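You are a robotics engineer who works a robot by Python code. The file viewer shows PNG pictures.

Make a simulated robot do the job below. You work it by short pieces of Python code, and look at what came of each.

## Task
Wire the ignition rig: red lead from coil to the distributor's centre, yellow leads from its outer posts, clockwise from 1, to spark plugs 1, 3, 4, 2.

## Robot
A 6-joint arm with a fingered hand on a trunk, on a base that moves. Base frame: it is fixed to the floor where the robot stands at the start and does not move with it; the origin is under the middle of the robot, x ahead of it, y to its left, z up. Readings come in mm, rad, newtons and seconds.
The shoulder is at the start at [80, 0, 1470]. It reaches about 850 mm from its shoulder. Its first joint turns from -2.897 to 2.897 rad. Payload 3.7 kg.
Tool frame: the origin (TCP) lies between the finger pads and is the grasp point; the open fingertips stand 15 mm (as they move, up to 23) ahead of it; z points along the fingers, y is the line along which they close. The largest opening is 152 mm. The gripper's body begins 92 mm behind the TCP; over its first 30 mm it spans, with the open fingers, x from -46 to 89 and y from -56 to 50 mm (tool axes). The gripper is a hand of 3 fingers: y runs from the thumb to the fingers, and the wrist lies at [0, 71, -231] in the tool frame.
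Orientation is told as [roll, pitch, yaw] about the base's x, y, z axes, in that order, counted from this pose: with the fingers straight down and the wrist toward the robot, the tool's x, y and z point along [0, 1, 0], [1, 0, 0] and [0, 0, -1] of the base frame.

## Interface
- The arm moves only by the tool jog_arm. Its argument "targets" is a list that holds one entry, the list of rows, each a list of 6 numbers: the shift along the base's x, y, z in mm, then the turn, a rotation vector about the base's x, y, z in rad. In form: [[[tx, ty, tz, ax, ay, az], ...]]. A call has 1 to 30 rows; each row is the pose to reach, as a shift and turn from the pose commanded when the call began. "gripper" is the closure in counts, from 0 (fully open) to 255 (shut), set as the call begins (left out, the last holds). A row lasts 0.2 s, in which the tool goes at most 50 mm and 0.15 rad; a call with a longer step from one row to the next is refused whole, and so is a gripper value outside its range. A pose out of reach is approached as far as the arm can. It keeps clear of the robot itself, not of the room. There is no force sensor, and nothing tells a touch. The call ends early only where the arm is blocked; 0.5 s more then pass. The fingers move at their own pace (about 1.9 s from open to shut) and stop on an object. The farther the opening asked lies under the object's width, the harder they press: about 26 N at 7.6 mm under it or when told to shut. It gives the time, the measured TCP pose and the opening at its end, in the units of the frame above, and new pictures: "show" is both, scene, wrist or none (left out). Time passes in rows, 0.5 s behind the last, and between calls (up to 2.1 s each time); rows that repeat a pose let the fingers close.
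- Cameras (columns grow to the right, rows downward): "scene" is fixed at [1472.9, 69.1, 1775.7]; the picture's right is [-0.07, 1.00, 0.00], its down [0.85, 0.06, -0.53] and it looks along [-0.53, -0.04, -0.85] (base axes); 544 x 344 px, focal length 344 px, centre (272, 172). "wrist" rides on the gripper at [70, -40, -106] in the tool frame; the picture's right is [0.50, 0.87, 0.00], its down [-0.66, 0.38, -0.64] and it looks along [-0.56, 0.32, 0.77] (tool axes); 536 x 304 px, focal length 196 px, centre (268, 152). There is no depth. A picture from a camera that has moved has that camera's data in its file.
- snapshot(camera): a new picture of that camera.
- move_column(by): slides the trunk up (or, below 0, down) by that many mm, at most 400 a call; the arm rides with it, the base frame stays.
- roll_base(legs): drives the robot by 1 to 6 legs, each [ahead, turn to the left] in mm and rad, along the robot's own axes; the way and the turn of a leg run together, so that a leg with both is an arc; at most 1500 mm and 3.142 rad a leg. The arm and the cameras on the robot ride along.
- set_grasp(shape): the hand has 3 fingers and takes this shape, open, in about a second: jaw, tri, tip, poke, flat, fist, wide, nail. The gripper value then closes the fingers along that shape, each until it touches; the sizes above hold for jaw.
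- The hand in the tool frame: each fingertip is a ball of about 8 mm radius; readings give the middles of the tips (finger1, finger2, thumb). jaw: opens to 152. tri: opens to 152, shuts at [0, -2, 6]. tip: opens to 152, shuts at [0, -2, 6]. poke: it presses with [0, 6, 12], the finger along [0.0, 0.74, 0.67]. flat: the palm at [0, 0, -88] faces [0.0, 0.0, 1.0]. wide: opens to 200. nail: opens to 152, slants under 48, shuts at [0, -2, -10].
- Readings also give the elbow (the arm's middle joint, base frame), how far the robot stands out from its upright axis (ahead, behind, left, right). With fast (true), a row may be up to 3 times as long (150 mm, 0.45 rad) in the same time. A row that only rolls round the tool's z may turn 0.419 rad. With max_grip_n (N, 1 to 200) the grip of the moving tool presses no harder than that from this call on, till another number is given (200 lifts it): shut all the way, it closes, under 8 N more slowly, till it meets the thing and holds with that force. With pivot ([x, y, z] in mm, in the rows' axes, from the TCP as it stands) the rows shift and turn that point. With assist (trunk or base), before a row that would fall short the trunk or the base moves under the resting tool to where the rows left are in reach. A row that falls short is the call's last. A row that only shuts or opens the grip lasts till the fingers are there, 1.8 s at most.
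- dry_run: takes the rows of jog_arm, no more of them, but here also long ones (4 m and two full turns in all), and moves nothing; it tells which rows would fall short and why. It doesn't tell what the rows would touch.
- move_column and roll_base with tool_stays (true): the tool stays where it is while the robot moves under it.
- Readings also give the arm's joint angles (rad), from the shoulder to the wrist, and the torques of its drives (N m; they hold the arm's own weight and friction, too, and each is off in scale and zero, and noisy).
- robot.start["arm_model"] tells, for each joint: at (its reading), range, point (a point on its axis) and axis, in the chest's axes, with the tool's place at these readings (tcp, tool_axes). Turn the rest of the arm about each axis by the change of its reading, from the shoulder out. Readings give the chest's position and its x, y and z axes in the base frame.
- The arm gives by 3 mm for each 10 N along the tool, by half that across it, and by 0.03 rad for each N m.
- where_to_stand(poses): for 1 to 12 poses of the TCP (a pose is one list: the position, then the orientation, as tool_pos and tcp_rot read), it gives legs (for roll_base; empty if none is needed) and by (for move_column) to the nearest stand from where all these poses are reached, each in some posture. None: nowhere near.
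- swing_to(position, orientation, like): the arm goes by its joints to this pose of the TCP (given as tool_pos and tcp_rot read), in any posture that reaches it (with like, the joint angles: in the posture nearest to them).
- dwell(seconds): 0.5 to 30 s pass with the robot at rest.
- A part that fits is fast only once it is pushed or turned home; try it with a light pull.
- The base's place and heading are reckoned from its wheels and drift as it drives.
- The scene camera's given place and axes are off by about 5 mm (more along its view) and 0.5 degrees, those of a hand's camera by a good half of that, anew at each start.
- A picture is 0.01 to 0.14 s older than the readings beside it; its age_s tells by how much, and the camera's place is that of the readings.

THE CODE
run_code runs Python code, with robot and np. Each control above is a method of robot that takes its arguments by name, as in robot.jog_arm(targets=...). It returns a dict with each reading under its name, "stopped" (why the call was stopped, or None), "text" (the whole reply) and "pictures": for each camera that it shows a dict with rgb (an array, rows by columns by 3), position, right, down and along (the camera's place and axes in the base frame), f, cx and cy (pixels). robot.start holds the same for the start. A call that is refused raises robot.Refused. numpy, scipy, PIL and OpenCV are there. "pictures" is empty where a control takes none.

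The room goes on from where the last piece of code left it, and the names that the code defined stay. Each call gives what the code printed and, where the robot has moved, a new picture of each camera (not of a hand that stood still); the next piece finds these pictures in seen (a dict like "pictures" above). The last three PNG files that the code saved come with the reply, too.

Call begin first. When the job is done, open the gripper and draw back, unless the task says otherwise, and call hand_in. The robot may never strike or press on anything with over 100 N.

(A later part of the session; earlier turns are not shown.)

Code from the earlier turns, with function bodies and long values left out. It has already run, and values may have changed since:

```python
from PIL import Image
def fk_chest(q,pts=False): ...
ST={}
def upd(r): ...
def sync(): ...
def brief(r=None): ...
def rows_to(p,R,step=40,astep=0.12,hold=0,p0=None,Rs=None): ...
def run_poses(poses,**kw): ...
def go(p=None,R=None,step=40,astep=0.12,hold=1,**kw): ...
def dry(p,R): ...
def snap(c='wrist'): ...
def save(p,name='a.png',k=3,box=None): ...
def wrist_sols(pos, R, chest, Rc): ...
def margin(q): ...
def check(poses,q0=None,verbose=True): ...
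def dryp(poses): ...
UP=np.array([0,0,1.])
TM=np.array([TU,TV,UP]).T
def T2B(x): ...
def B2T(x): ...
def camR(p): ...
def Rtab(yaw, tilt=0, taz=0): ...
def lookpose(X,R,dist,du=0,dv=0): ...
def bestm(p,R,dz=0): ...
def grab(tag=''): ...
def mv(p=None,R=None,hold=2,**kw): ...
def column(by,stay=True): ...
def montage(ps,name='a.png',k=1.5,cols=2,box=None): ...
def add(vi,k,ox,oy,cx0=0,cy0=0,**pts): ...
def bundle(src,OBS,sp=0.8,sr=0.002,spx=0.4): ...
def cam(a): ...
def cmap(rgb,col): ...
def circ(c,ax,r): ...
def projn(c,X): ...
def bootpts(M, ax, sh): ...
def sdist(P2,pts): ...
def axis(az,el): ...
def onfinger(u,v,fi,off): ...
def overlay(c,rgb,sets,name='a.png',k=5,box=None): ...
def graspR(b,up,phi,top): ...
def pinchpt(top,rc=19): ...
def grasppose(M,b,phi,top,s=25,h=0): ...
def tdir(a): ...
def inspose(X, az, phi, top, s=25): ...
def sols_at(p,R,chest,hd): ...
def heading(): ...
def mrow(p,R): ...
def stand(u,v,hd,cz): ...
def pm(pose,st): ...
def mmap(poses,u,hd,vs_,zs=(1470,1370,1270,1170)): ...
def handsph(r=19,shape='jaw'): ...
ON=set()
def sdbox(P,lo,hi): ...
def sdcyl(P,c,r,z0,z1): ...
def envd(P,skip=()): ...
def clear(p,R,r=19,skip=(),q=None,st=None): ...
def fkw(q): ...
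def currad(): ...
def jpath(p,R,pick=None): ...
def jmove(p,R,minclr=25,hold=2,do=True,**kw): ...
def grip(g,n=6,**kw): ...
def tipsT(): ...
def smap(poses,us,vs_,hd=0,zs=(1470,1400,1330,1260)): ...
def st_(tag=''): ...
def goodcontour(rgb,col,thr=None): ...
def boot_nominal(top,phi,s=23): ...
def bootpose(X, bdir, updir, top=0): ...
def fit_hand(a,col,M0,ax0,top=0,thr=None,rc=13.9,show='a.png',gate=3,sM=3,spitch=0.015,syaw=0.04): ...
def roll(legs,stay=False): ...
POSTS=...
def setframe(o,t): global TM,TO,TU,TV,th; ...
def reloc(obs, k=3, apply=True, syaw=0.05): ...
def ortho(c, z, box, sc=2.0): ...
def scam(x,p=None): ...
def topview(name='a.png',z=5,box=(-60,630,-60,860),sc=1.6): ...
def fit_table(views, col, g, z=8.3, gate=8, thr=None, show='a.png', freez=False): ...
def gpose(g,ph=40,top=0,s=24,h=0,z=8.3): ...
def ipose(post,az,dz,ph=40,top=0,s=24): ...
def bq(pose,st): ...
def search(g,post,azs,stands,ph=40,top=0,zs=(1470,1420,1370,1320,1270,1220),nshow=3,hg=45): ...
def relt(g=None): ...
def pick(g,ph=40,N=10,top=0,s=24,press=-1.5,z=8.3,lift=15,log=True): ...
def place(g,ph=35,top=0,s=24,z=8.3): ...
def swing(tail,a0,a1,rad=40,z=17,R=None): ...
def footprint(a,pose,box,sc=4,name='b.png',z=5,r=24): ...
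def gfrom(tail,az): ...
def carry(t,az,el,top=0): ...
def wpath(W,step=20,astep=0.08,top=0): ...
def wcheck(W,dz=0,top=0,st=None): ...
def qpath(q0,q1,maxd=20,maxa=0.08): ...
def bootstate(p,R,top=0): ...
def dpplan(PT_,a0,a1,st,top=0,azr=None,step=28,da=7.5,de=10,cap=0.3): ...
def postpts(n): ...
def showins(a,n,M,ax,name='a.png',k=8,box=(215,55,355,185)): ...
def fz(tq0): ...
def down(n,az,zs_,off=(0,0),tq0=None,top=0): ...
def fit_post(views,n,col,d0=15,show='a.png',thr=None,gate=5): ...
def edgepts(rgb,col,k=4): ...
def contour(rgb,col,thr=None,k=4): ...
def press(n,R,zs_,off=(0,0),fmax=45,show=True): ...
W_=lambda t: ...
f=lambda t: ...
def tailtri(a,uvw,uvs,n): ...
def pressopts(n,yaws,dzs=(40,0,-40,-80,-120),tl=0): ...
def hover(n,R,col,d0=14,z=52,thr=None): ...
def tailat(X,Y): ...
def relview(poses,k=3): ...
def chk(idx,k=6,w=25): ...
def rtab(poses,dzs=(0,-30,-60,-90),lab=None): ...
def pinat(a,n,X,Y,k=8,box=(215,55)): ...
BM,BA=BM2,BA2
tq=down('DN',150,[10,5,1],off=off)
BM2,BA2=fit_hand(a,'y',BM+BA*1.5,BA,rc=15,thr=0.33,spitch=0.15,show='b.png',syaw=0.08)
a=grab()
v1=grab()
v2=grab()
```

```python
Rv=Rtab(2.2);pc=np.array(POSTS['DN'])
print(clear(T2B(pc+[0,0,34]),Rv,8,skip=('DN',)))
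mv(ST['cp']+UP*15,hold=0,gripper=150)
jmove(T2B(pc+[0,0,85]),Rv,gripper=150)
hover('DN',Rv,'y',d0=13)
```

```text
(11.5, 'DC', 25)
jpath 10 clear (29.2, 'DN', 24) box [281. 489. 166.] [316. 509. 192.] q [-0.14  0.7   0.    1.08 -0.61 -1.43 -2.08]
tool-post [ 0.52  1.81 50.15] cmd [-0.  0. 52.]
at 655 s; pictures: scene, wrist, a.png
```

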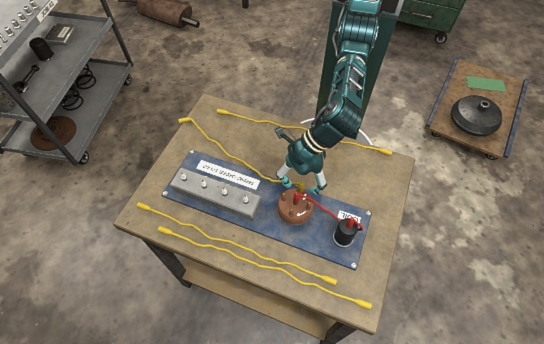

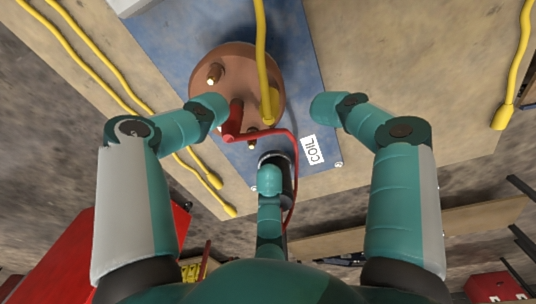

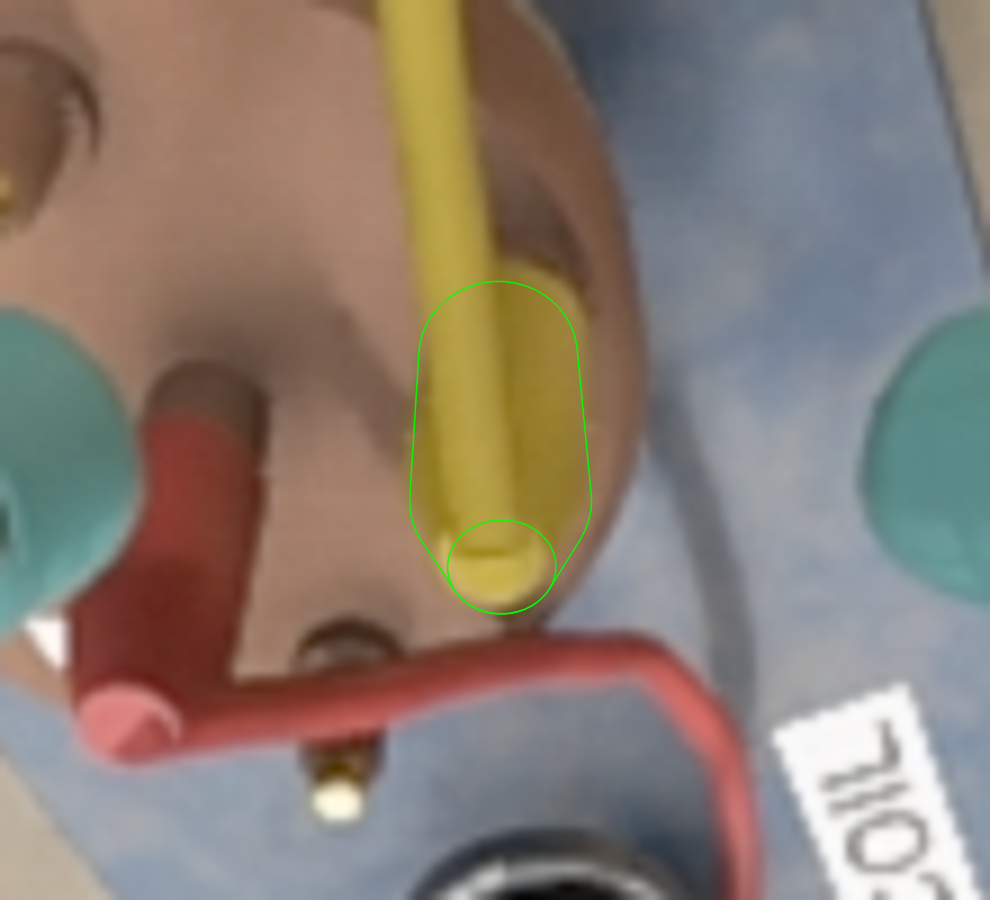

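```python
off=tailat(492,556)
grip(255,9,max_grip_n=200)
def press2(n,R,off,z0=43,zmin=15,dz=3,zs=30.5):
    pc=np.array(POSTS[n]);tq0=None;L=[];z=z0;done=False
    while z>=zmin:
        mv(T2B(pc+[*off,z]),R,step=3,hold=1)
        if tq0 is None:tq0=np.array(ST['r']['joint torques'])
        T=tipsT();F=fz(tq0);tm=T.mean(0)-pc;e=(ST['p']-ST['cp'])@TM
        print('z',z,'err',e.round(1),'F',F.round(1),'tips mean',tm.round(1),'r',np.hypot(*np.array(ST['r']['fingertips'])[:,:2].T).round(1))
        L.append(grab())
        if F[2]>35 or ST['r']['stopped'] or np.hypot(*(tm[:2]-off))>6 or done:break
        if tm[2]<zs:done=True
        z-=dz
    montage(L[-8:],'a.png',4,4,(215,40,325,170))
    return z
z=press2('DN',Rv,off)
```

```text
tail [ 0.29 -1.4  28.  ]
z 43 err [1.2 2.6 0.6] F [0. 0. 0.] tips mean [ 0.7  1.4 37.2] r [7.2 6.  5.9]
z 40 err [-0.6  3.3 -0. ] F [-0.1  0.4  2.8] tips mean [-1.1  2.1 33.6] r [7.2 6.  5.9]
z 37 err [1.3 2.3 3.8] F [-0.5  0.4  5.2] tips mean [ 0.8  1.1 34.4] r [7.2 6.  5.9]
z 34 err [-1.1  2.4  5.8] F [-1.   0.2  7.3] tips mean [-1.   1.3 33.3] r [5.8 6.  5.9]
z 31 err [-0.9  2.9  8.7] F [-1.8 -0.1 10.8] tips mean [-0.9  1.8 33.2] r [5.8 6.  5.9]
z 28 err [0.5 3.3 9.8] F [-2.3 -0.1 14.3] tips mean [ 0.6  2.2 31.3] r [5.8 6.  5.9]
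z 25 err [ 1.1  3.3 12.2] F [-3.3  0.3 15.1] tips mean [ 1.3  2.4 31.1] r [5.4 6.  5.9]
z 22 err [ 3.2  2.3 12.9] F [-2.2 -0.6 16.7] tips mean [ 3.4  1.4 28.8] r [5.4 6.  5.9]
z 19 err [ 2.6  3.7 14.7] F [-1.6 -0.5 18.2] tips mean [ 2.7  3.1 27.8] r [5.4 6.  4.9]
at 665 s; pictures: scene, wrist, a.png
```

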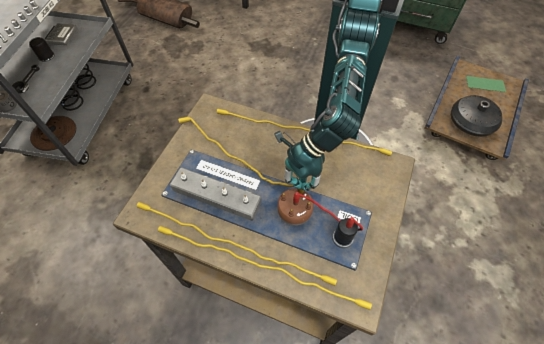

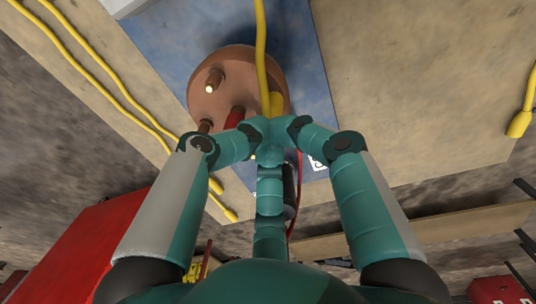

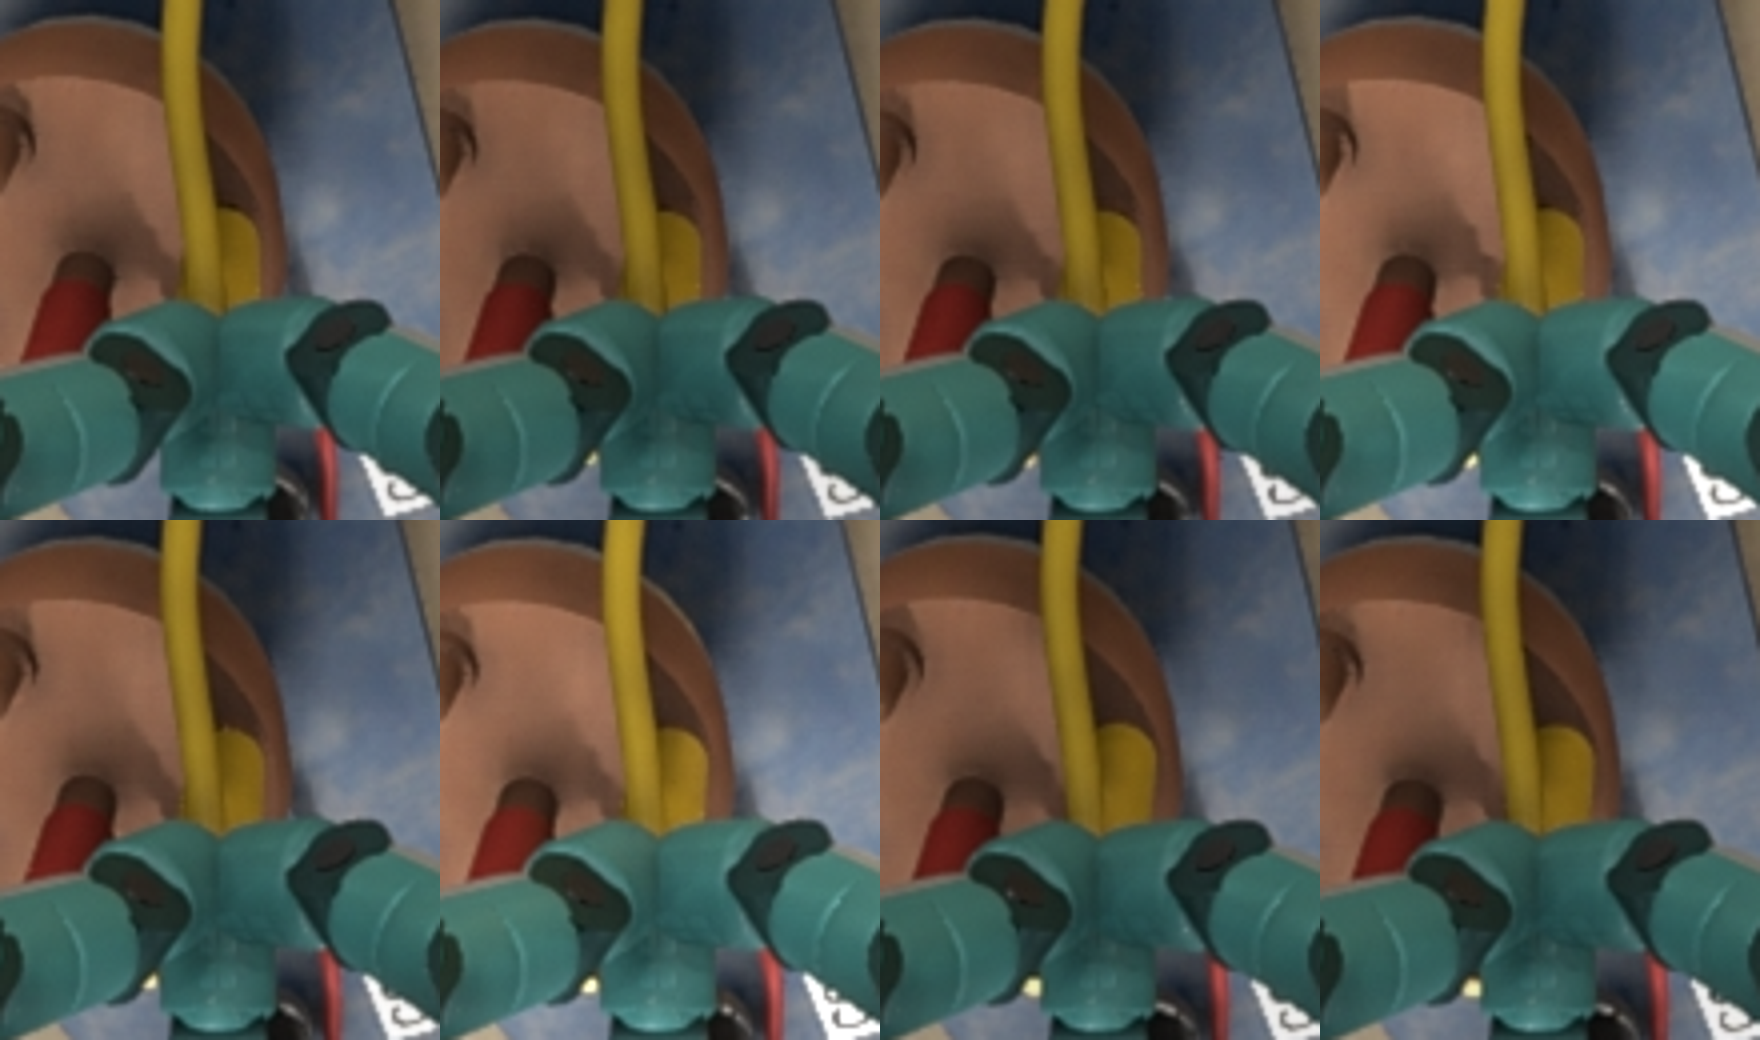

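```python
for z,o in ((22,(-1,-3)),(22,(-2,-3.5)),(28,(-1,-3)),(34,(0,-2.5))):
    mv(T2B(pc+[*o,z]),Rv,step=3,hold=1);print(z,((ST['p']-ST['cp'])@TM).round(1),(tipsT().mean(0)-pc).round(1))
mv(T2B(pc+[0,-2,55]),Rv,step=6,hold=1)
grip(150,5)
hover('DN',Rv,'y',d0=20)
```

```text
22 [ 1.8  4.3 12.5] [ 0.6  2.1 28.6]
22 [ 3.3  3.9 12.4] [ 1.1  1.2 28.5]
28 [1.  3.2 5.8] [-0.2  0.7 27.9]
34 [-0.4  2.4  0.2] [-1.   0.1 27.9]
tool-post [-0.54  0.53 52.25] cmd [-0.  0. 52.]
at 672 s; pictures: scene, wrist, a.png
```

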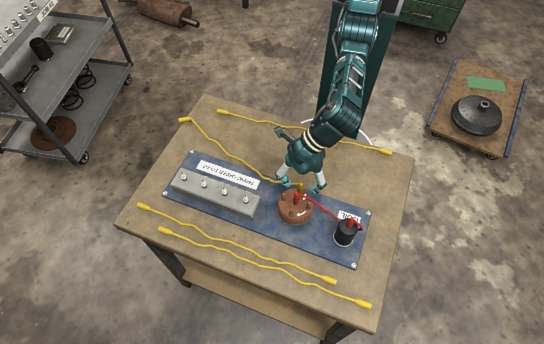

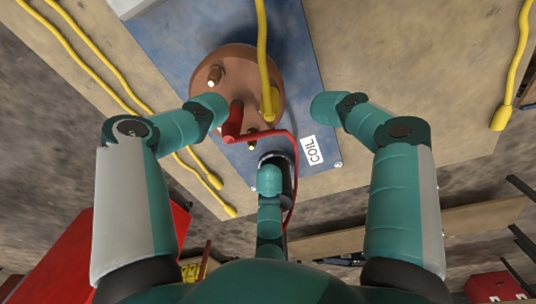

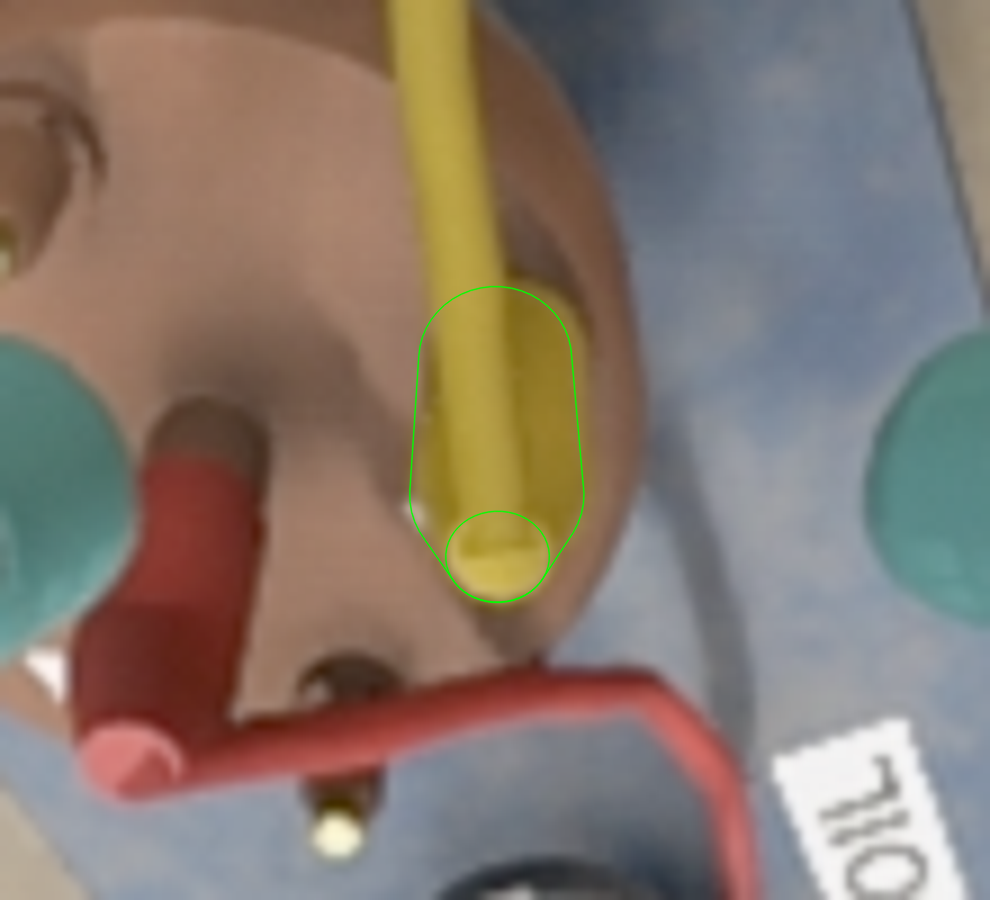

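```python
mv(T2B([260,420,260]),Rv,step=25,hold=0)
Rq=Rtab(-2.094)
column(-90,stay=True)
jmove(T2B([230,260,200]),Rq,gripper=100)
a=grab();Image.fromarray(ortho(cam(a),4,(0,400,-40,520),2.5)).save('a.png')
topview('b.png')
```

```text
jpath 38 clear (108.2, 'DC', 0) box [230. 244. 200.] [389. 441. 281.] q [ 0.58  0.76  0.    1.32  0.78 -1.99  1.88]
at 684 s; pictures: scene, wrist, a.png, b.png
```

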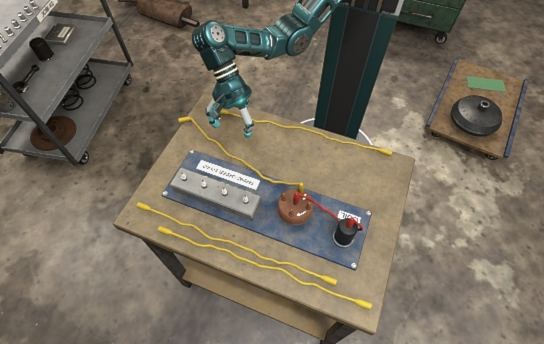

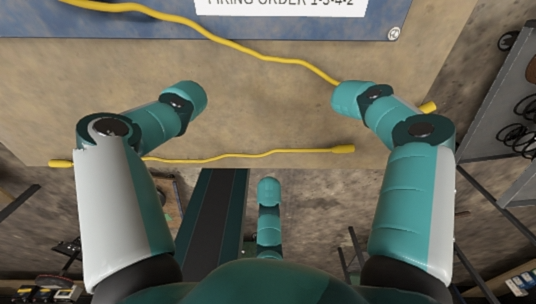

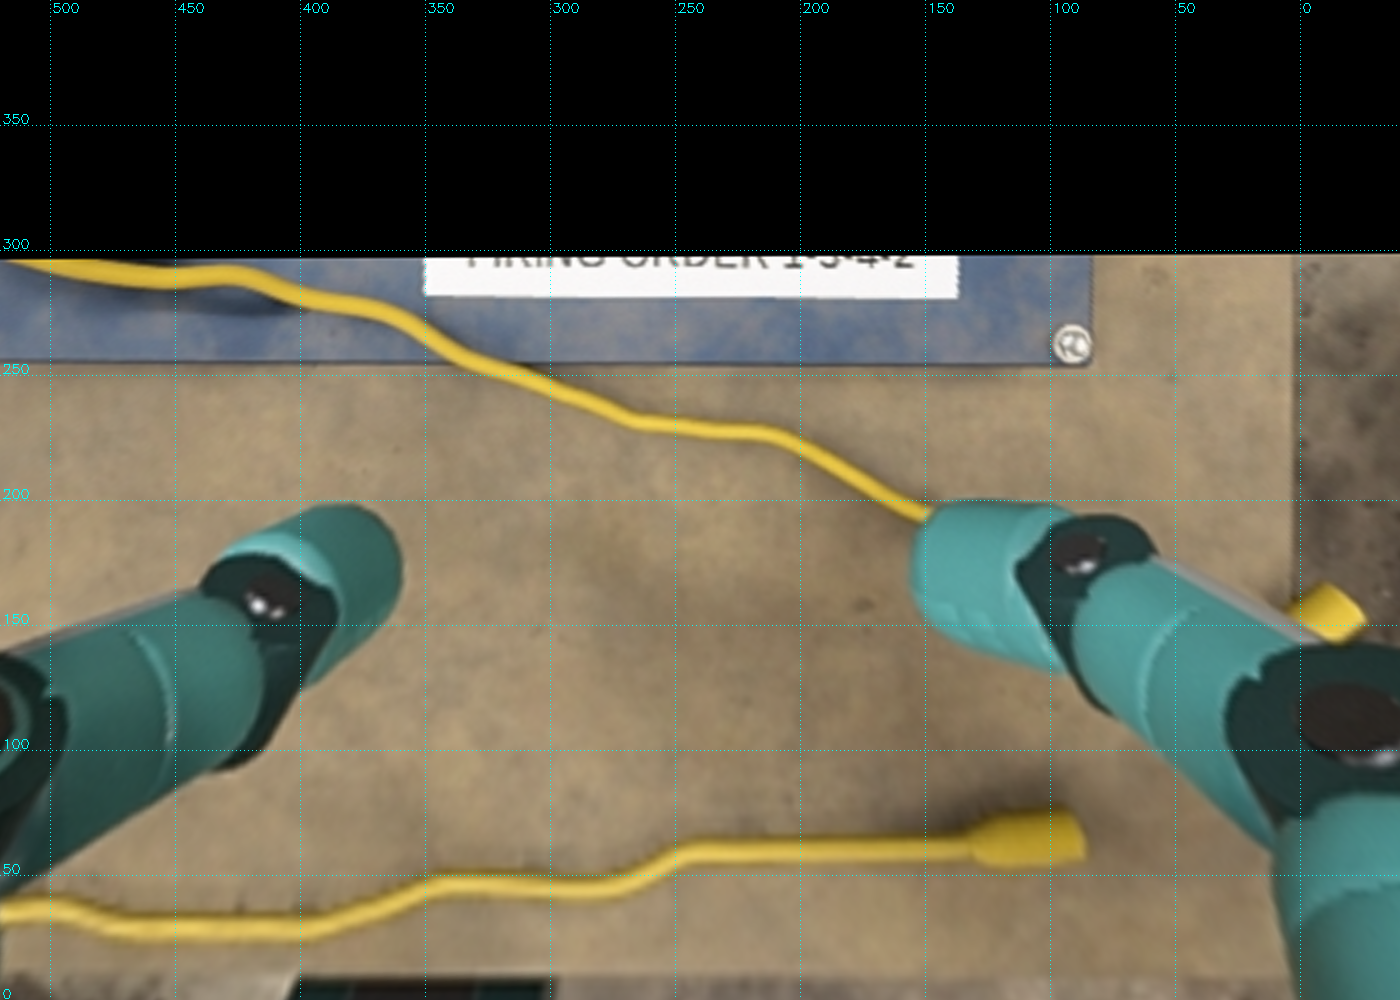

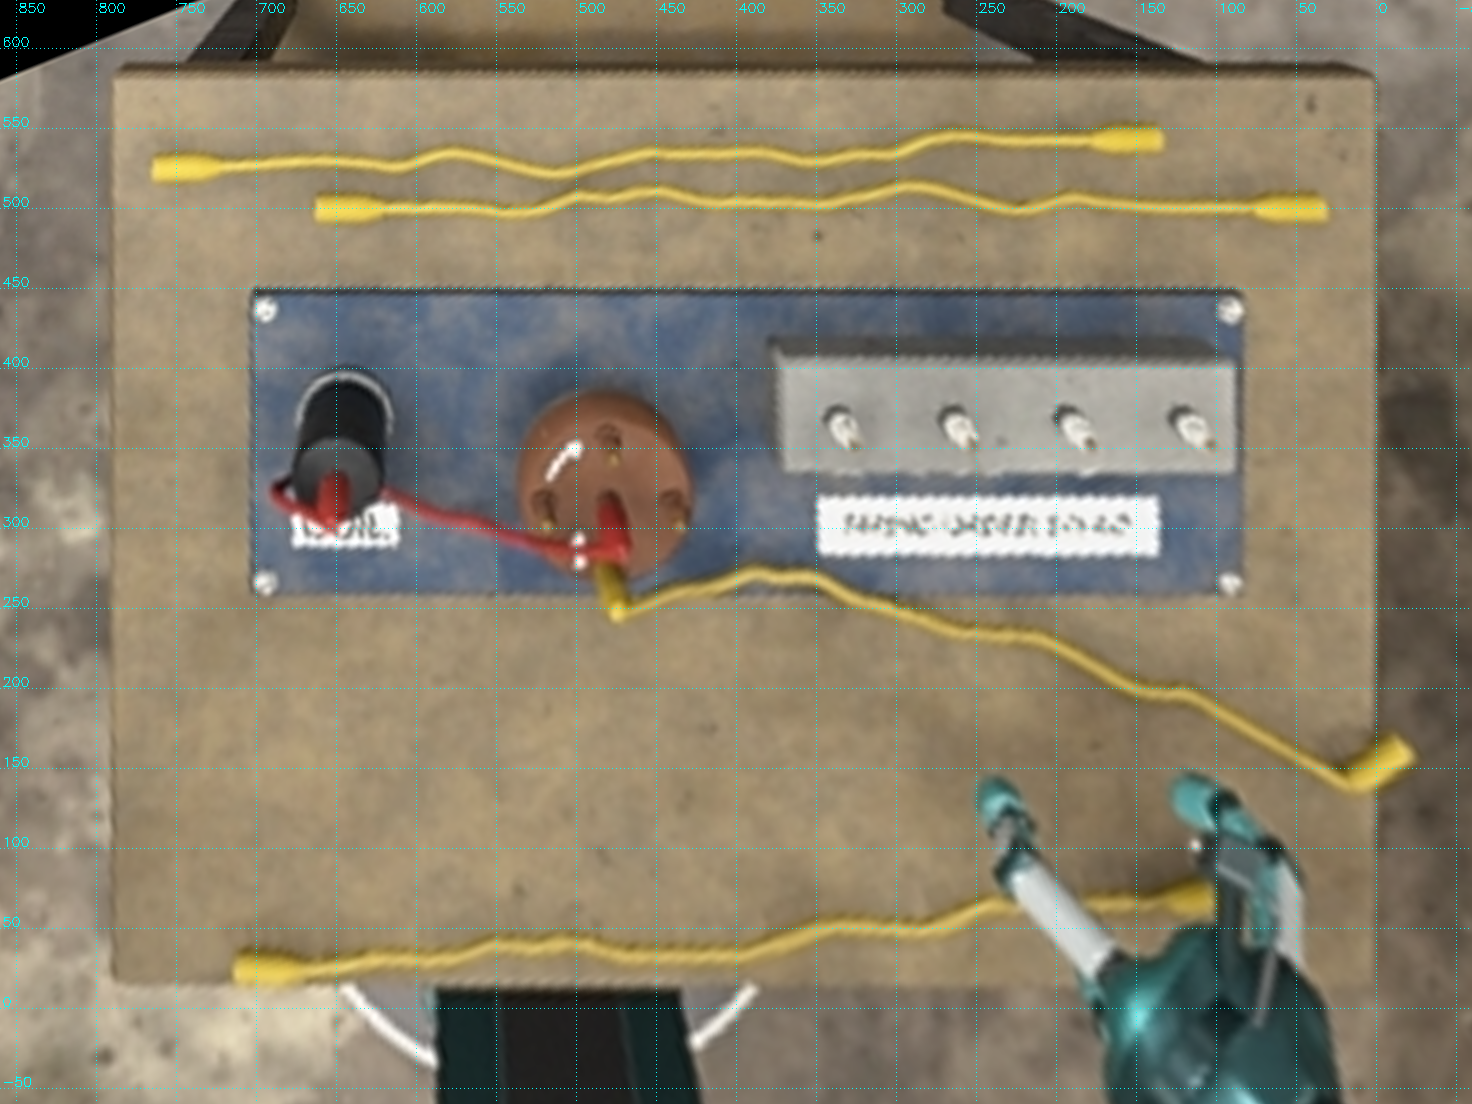

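```python
def push(pts,R,z=15.5,step=10,up=60):
    pts=[np.array(p,float) for p in pts]
    mv(T2B([*pts[0],up]),R,gripper=245,hold=4,step=25,max_grip_n=200)
    mv(T2B([*pts[0],z+8]),R,hold=1,step=12);mv(T2B([*pts[0],z]),R,hold=1,step=4);st_('down')
    for p in pts[1:]: mv(T2B([*p,z]),R,hold=0,step=step)
    go(hold=1);st_('end')
    d=pts[-1]-pts[-2];d/=np.linalg.norm(d)
    mv(T2B([*(pts[-1]-d*8),z+3]),R,hold=0,step=5);mv(T2B([*(pts[-1]-d*10),up]),R,hold=1,step=15)
print([bq((T2B([*p,z]),Rq),(ST['chest'],heading()))[0] for p in ((234,168),(150,275)) for z in (15,60)])
push([(233,166),(152,275)],Rq)
grip(120,4)
topview('b.png')
```

```text
[-1, -1, np.float64(0.2821351573470863), np.float64(0.15584347912053031)]
no IK at 5 [ 810.59 -151.11  902.45]
Traceback (most recent call last):
  File "code129", line 10, in <module>
    push([(233,166),(152,275)],Rq)
    ~~~~^^^^^^^^^^^^^^^^^^^^^^^^^^
  File "code129", line 3, in push
    mv(T2B([*pts[0],up]),R,gripper=245,hold=4,step=25,max_grip_n=200)
    ~~^^^^^^^^^^^^^^^^^^^^^^^^^^^^^^^^^^^^^^^^^^^^^^^^^^^^^^^^^^^^^^^
  File "code12", line 11, in mv
    check(poses);raise Exception('path not ok')
                 ^^^^^^^^^^^^^^^^^^^^^^^^^^^^^^
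Exception: path not ok
at 684 s; pictures: none, as the robot has not moved
```

```python
for yaw in (-2.094,-2.3,-2.5,-2.7):
    print(yaw);rtab([(T2B([*p,z]),Rtab(yaw)) for p,z in (((233,166),15),((152,275),60))],dzs=(0,-30,-60))
```

```text
-2.094
0 0: - | -30: - | -60: -
1 0: 0.16 (e1.40 w-1.85 r1.64) | -30: 0.08 (e1.49 w-1.92 r1.71) | -60: 0.01 (e1.57 w-2.00 r1.79)
-2.3
0 0: - | -30: - | -60: 0.36 (e0.39 w-1.41 r1.44)
1 0: 0.27 (e1.48 w-1.74 r1.81) | -30: 0.19 (e1.56 w-1.82 r1.88) | -60: 0.11 (e1.64 w-1.89 r1.95)
-2.5
0 0: - | -30: 0.33 (e0.37 w-1.23 r1.55) | -60: 0.61 (e0.68 w-1.40 r1.70)
1 0: 0.38 (e1.54 w-1.63 r1.98) | -30: 0.29 (e1.63 w-1.71 r2.05) | -60: 0.21 (e1.70 w-1.79 r2.11)
-2.7
0 0: - | -30: 0.62 (e0.66 w-1.21 r1.82) | -60: 0.68 (e0.84 w-1.33 r1.92)
1 0: 0.48 (e1.60 w-1.53 r2.16) | -30: 0.39 (e1.69 w-1.62 r2.22) | -60: 0.31 (e1.76 w-1.70 r2.28)
at 684 s; pictures: none, as the robot has not moved
```

```python
Rq=Rtab(-2.7)
mv(T2B([233,190,100]),Rq,step=25,hold=1)
column(-30)
push([(233,166),(152,275)],Rq)
grip(120,4)
topview('b.png')
```

```text
down cmd-meas [ 0.01 -0.03  1.95] gap 4.3 tipsT [[232.2, 155.7, 6.7], [223.1, 172.3, 6.3], [242.7, 170.2, 8.0]] tool [[9.0, 5.1, 6.8], [-9.8, 6.3, 7.3], [0.3, -10.6, 5.5]] tq [-0.26, 12.17, -0.27, 3.31, 0.64, 0.17, -0.04]
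end cmd-meas [-0.33 -2.15 -0.95] gap 4.9 tipsT [[151.5, 266.8, 9.6], [142.4, 284.0, 10.9], [162.1, 281.4, 10.9]] tool [[9.0, 5.1, 6.8], [-10.4, 6.1, 5.6], [0.3, -10.6, 5.5]] tq [-0.46, 6.69, -0.26, 2.66, 0.57, 0.01, 0.11]
at 699 s; pictures: scene, wrist, b.png
```

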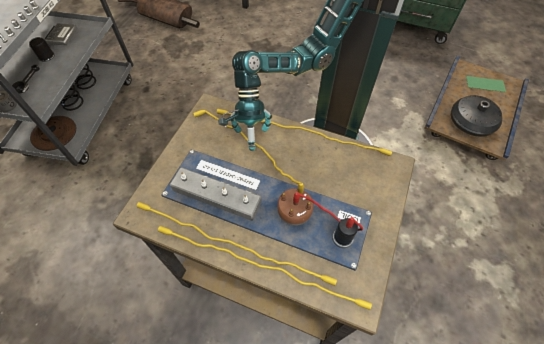

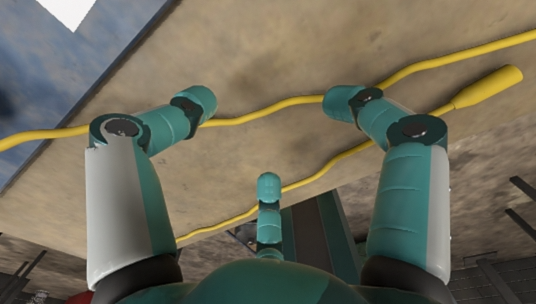

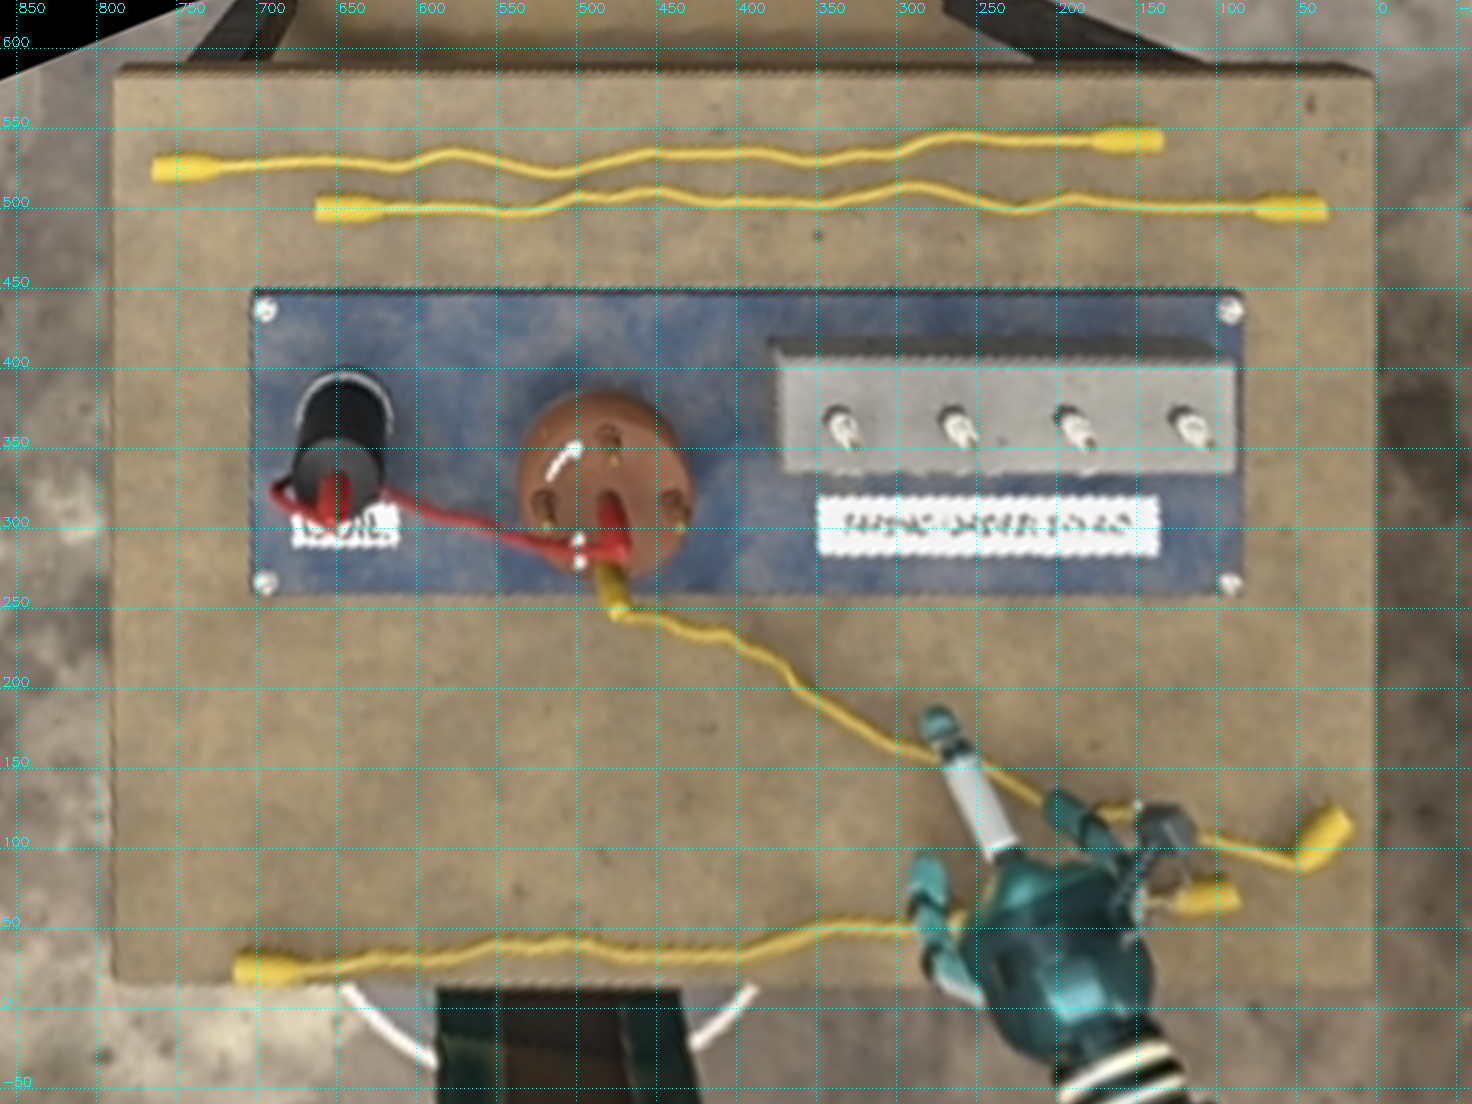

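```python
g=np.array([120,20,-43.])
rtab([gpose(gfrom((90,48),az),40) for az in (-43,-55,-65,-75)],dzs=(0,-30,-60))
jmove(*gpose(gfrom((90,48),-60),40,h=70),gripper=140)
a=grab();g=fit_table([a],'y',g,thr=0.33,gate=12)
tail=g[:2]-40*np.array([np.cos(np.radians(g[2])),np.sin(np.radians(g[2]))]);print(tail)
footprint(a,gpose(gfrom(tail,-62),40),(0,220,-30,240))
```

```text
0 0: 0.56 (e1.23 w-1.45 r0.36) | -30: 0.47 (e1.35 w-1.54 r0.44) | -60: 0.39 (e1.46 w-1.62 r0.51)
1 0: 0.70 (e1.33 w-1.31 r0.59) | -30: 0.61 (e1.45 w-1.40 r0.66) | -60: 0.52 (e1.55 w-1.48 r0.73)
2 0: 0.82 (e1.39 w-1.18 r0.80) | -30: 0.73 (e1.50 w-1.28 r0.87) | -60: 0.64 (e1.60 w-1.37 r0.93)
3 0: 0.94 (e1.41 w-1.07 r1.04) | -30: 0.84 (e1.52 w-1.17 r1.09) | -60: 0.74 (e1.62 w-1.27 r1.14)
jpath 9 clear (32.5, 'table', 12) box [98. 34. 58.] [155. 237.  88.] q [ 1.04  0.3   0.    1.61  0.59 -1.46  0.85]
boot at [117.89  24.95] z 8.3 az -40.0 n [41] rms 0.08
[87.25 50.67]
at 701 s; pictures: scene, wrist, a.png, b.png
```

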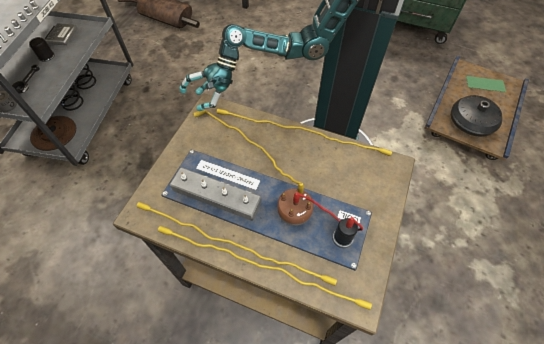

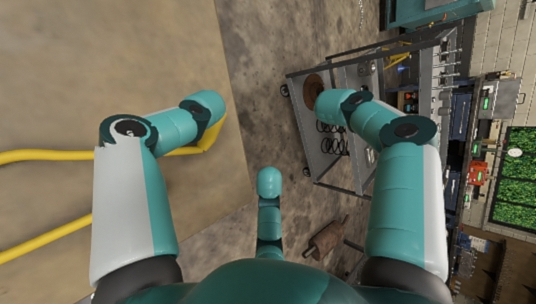

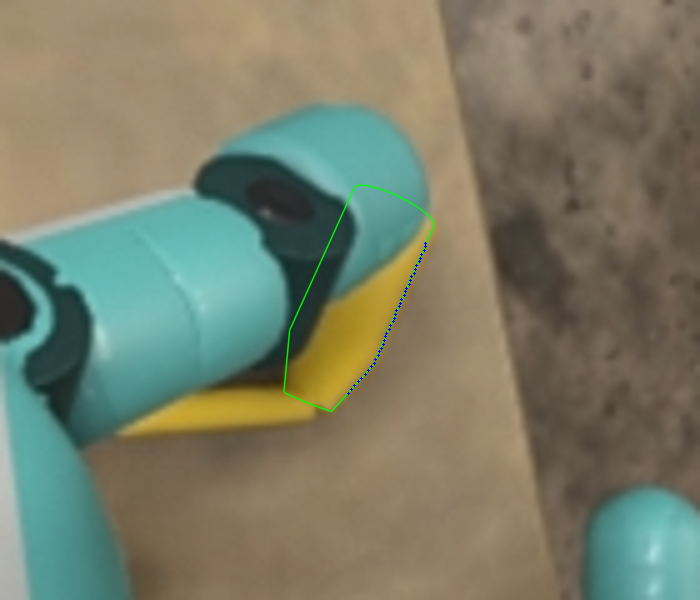

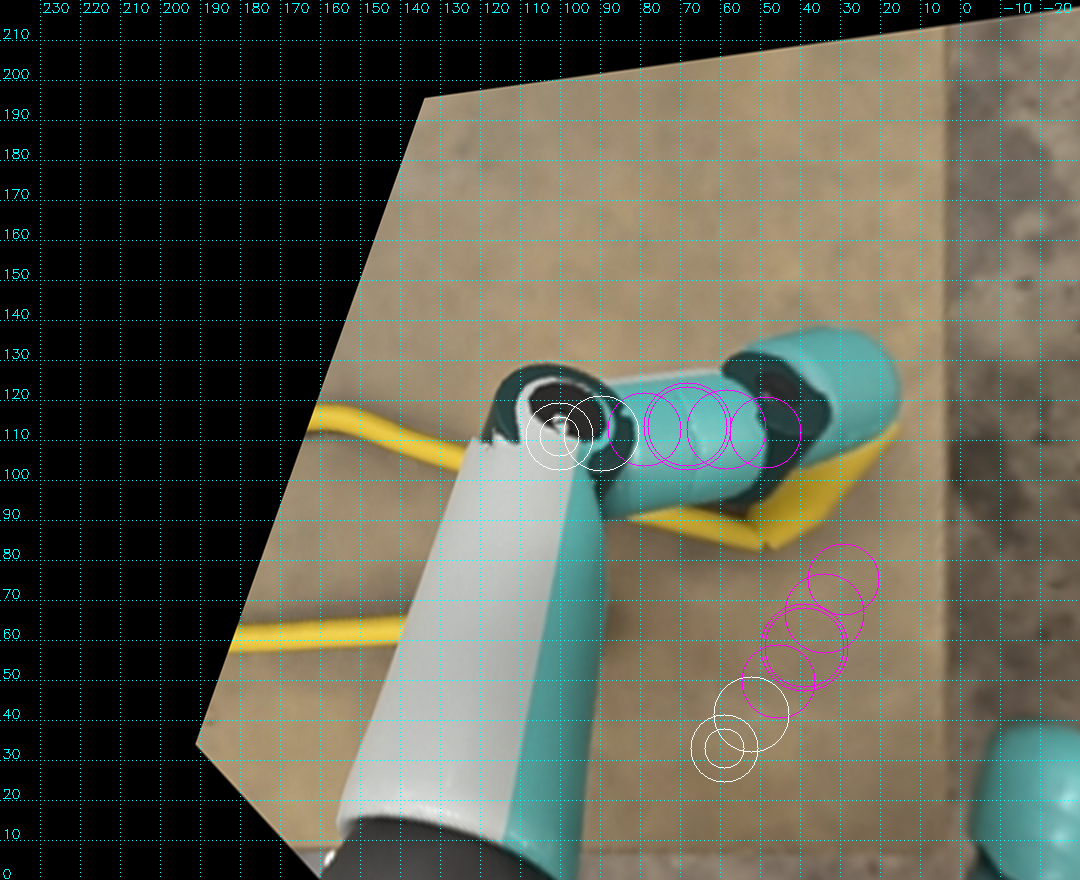

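```python
rtab([(T2B([125,45,z]),Rtab(yaw)) for yaw in (-2.094,-2.4,-2.7) for z in (16,70)],dzs=(0,-30,-60))
```

```text
0 0: - | -30: - | -60: -
1 0: - | -30: - | -60: -
2 0: - | -30: - | -60: -
3 0: - | -30: 0.33 (e0.56 w-1.67 r1.42) | -60: 0.23 (e0.71 w-1.78 r1.51)
4 0: - | -30: 0.51 (e0.55 w-1.41 r1.58) | -60: 0.48 (e0.74 w-1.53 r1.69)
5 0: 0.50 (e0.71 w-1.50 r1.67) | -30: 0.41 (e0.85 w-1.60 r1.75) | -60: 0.33 (e0.94 w-1.68 r1.82)
at 701 s; pictures: none, as the robot has not moved
```

```python
mv(ST['cp']+UP*15,hold=0)
column(-45)
Rq=Rtab(-2.7)
jmove(T2B([128,62,85]),Rq,gripper=245)
swing(tail,16,-30,rad=41,z=16,R=Rq)
g=gfrom(tail,-64)
mv(ST['cp']+UP*20,hold=0,gripper=165)
jmove(*gpose(g,40,h=70),gripper=165,max_grip_n=200)
mv(*gpose(g,40,h=24),gripper=165,hold=3,step=12)
a=grab();g=fit_table([a],'y',g,thr=0.33,gate=12)
footprint(a,gpose(g,40),(0,220,-30,240))
```

```text
jpath 9 clear (47.7, 'table', 12) box [104.  27.  74.] [128.  62.  94.] q [ 0.98  0.81  0.    1.06  0.7  -1.71  1.87]
jpath 9 clear (41.7, 'table', 12) box [95. 17. 65.] [124.  36.  88.] q [ 1.02  0.32  0.    1.77  0.54 -1.56  1.02]
boot at [101.5   14.96] z 8.3 az -63.7 n [117] rms 0.21
at 718 s; pictures: scene, wrist, a.png, b.png
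```

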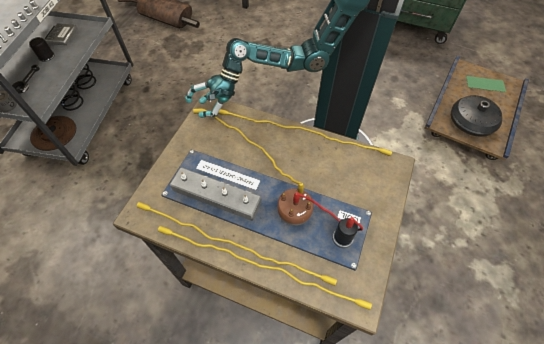

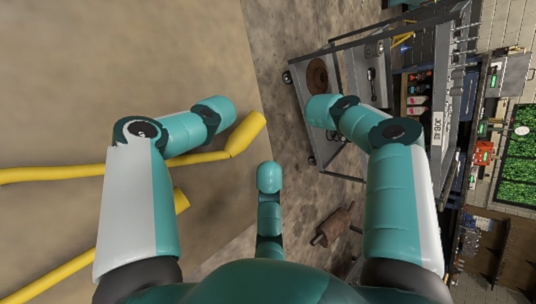

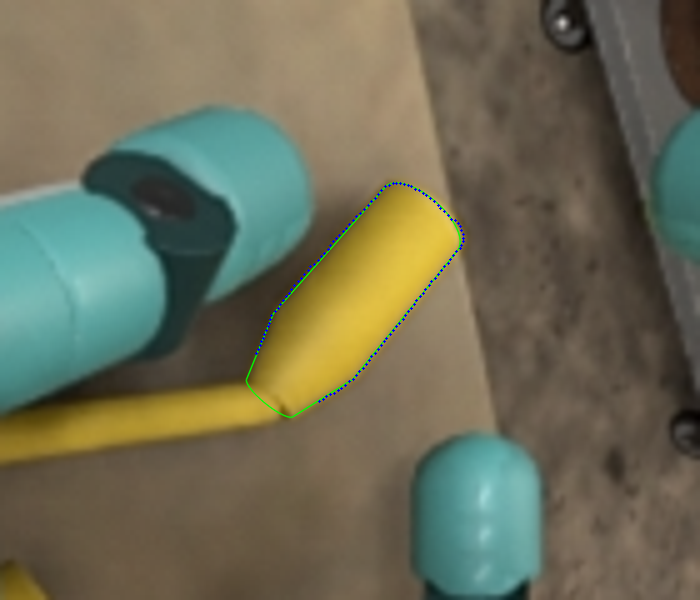

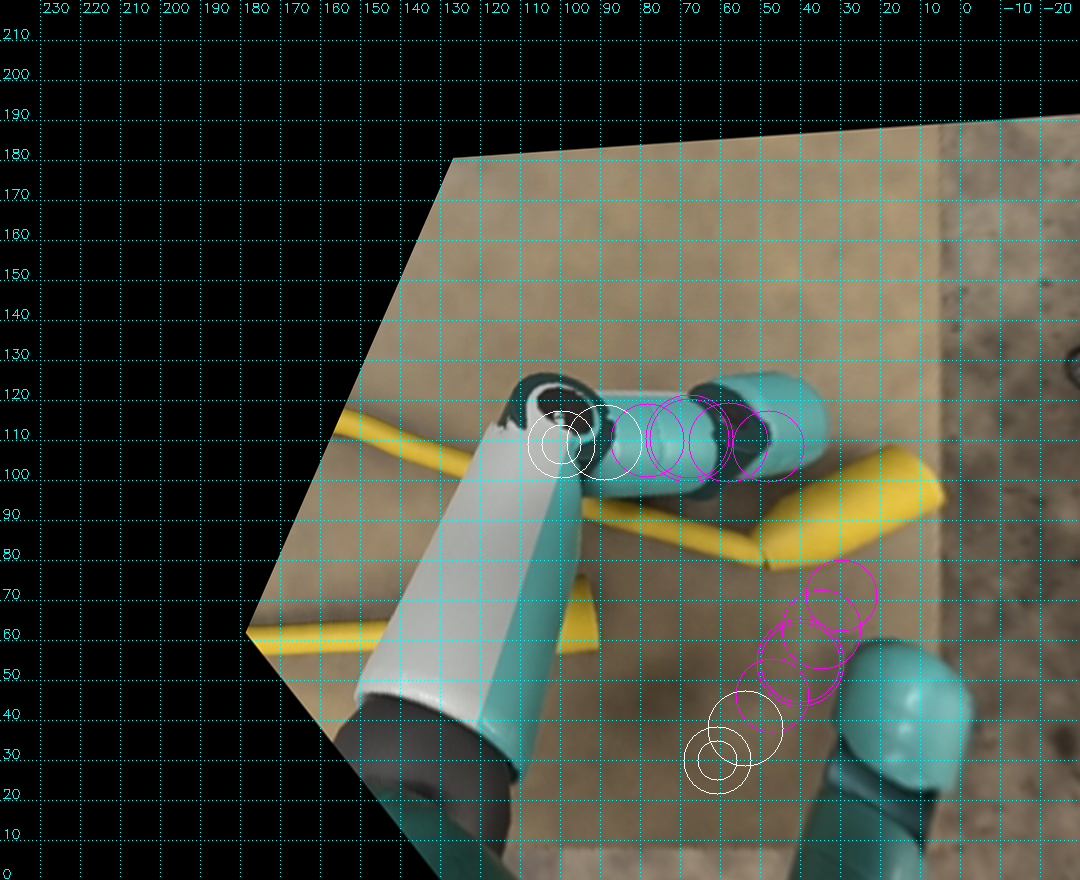

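```python
BM,BA=boot_nominal(0,np.radians(44),25)
print(ST['chest'])
rtab([ipose('P1',az,-24,44) for az in (235,240,245,250)],dzs=(20,0,-30,-60))
print([(az,clear(*ipose('P1',az,-16,44),17,skip=('P1',))[:2],clear(*ipose('P1',az,-16,44),24,skip=('P1',))[:2]) for az in (235,240,245,250)])
W=dpplan([(g[0],g[1],30),(200,70,80),(300,220,135),(360,320,130),(387.1,349.1,105)],(296,0),(245,90),(ST['chest'],heading()),azr=(230,300),step=24,cap=0.25)
```

```text
[ 385.   296.6 1300. ]
0 20: 0.52 (e0.76 w-0.86 r2.48) | 0: 0.41 (e0.87 w-0.90 r2.59) | -30: 0.28 (e0.99 w-0.96 r2.72) | -60: 0.18 (e1.09 w-1.02 r2.83)
1 20: 0.47 (e0.51 w-0.91 r2.28) | 0: 0.57 (e0.67 w-0.95 r2.43) | -30: 0.42 (e0.83 w-1.01 r2.58) | -60: 0.30 (e0.95 w-1.06 r2.70)
2 20: - | 0: - | -30: 0.58 (e0.61 w-1.05 r2.41) | -60: 0.45 (e0.77 w-1.10 r2.56)
3 20: - | 0: - | -30: - | -60: 0.44 (e0.48 w-1.13 r2.36)
[(235, (15.4, 'block'), (10.8, 'block')), (240, (15.4, 'block'), (10.8, 'block')), (245, (11.6, 'P2'), (10.8, 'block')), (250, (6.1, 'P2'), (6.1, 'P2'))]
min margin 0.28 az [296.0, 298.0, 298.0, 298.0, 298.0, 298.0, 298.0, 298.0, 298.0, 298.0, 298.0, 298.0, 298.0, 290.0, 290.0, 282.0, 275.0, 268.0, 260.0, 260.0, 252.0, 245.0] el [0.0, 0.0, 0.0, 0.0, 0.0, 0.0, 0.0, 0.0, 0.0, 0.0, 0.0, 0.0, 10.0, 10.0, 20.0, 30.0, 40.0, 50.0, 60.0, 70.0, 80.0, 90.0] clear (20.6, 'table')
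at 718 s; pictures: none, as the robot has not moved
```

```python
mv(*gpose(g,40,h=40),step=10,hold=0)
column(-55)
mv(*gpose(g,40,h=24),gripper=165,hold=3,step=12)
a=grab();g=fit_table([a],'y',g,thr=0.33,show=None)
a,b=pick(g,40,N=8,lift=20)
go(gripper=255,max_grip_n=9.5,hold=3);st_('9.5');b=grab()
BM,BA=fit_hand(b,'y',*boot_nominal(0,np.radians(40),25),rc=17,thr=0.33,spitch=0.15)
s0=bootstate(ST['cp'],ST['cR']);print(s0)
```

```text
boot at [102.53  15.07] z 8.3 az -63.4 n [118] rms 0.23
3 cmd-meas [-1.05 -1.08  0.33] gap 33.9 tipsT [[102.0, 18.2, 36.4], [73.0, 30.9, 7.3], [110.2, 50.0, 7.8]] tool [[21.6, 13.1, 6.2], [-21.4, 11.7, 5.9], [-0.4, -24.5, 5.6]] tq [-0.15, 6.89, -0.31, 3.1, 0.35, 0.17, 0.04]
211 cmd-meas [ 0.59 -1.29  0.73] gap 28.8 tipsT [[98.3, 25.0, 28.2], [77.3, 32.9, 8.8], [104.5, 47.8, 7.6]] tool [[15.2, 8.1, 4.0], [-14.4, 8.6, 3.7], [-0.4, -19.1, 3.9]] tq [-0.38, 7.74, -0.3, 3.25, 0.39, 0.31, -0.04]
shut cmd-meas [-0.32 -0.74 -1.07] gap 21.6 tipsT [[95.9, 29.5, 23.8], [79.0, 32.6, 8.8], [105.6, 44.3, 7.7]] tool [[8.4, 5.0, 2.4], [-14.2, 7.8, 4.0], [0.4, -17.3, 6.0]] tq [-0.05, 6.94, -0.34, 2.99, 0.29, 0.21, 0.04]
up cmd-meas [ 0.29 -0.34  0.23] gap 22.9 tipsT [[97.8, 24.5, 47.1], [77.5, 31.4, 27.8], [104.6, 45.7, 27.8]] tool [[13.4, 7.7, 4.4], [-15.4, 8.4, 5.0], [-0.4, -18.3, 4.7]] tq [-0.22, 8.61, -0.4, 3.33, 0.48, 0.54, -0.11]
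9.5 cmd-meas [ 0.16 -0.27  0.53] gap 21.0 tipsT [[97.7, 25.4, 45.5], [78.4, 31.4, 27.4], [104.8, 44.1, 26.2]] tool [[12.1, 6.7, 4.5], [-14.9, 7.8, 5.3], [-0.7, -17.8, 6.6]] tq [-0.31, 8.07, -0.34, 3.56, 0.46, 0.52, -0.1]
in hand M [ 7.47  3.71 28.06] ax [-0.55 -0.32 -0.77] chg(lat,up,ax) [-0.52 -1.68 -2.39] yaw,pitch [-0.14  0.63] tips dist [19.2  14.84 14.47] s [14.71 28.54 27.93] h [19.36  1.36  0.14] n 47 rms 0.23
[104.52  12.28  26.62   0.63 -63.51]
at 731 s; pictures: scene, wrist, a.png
```

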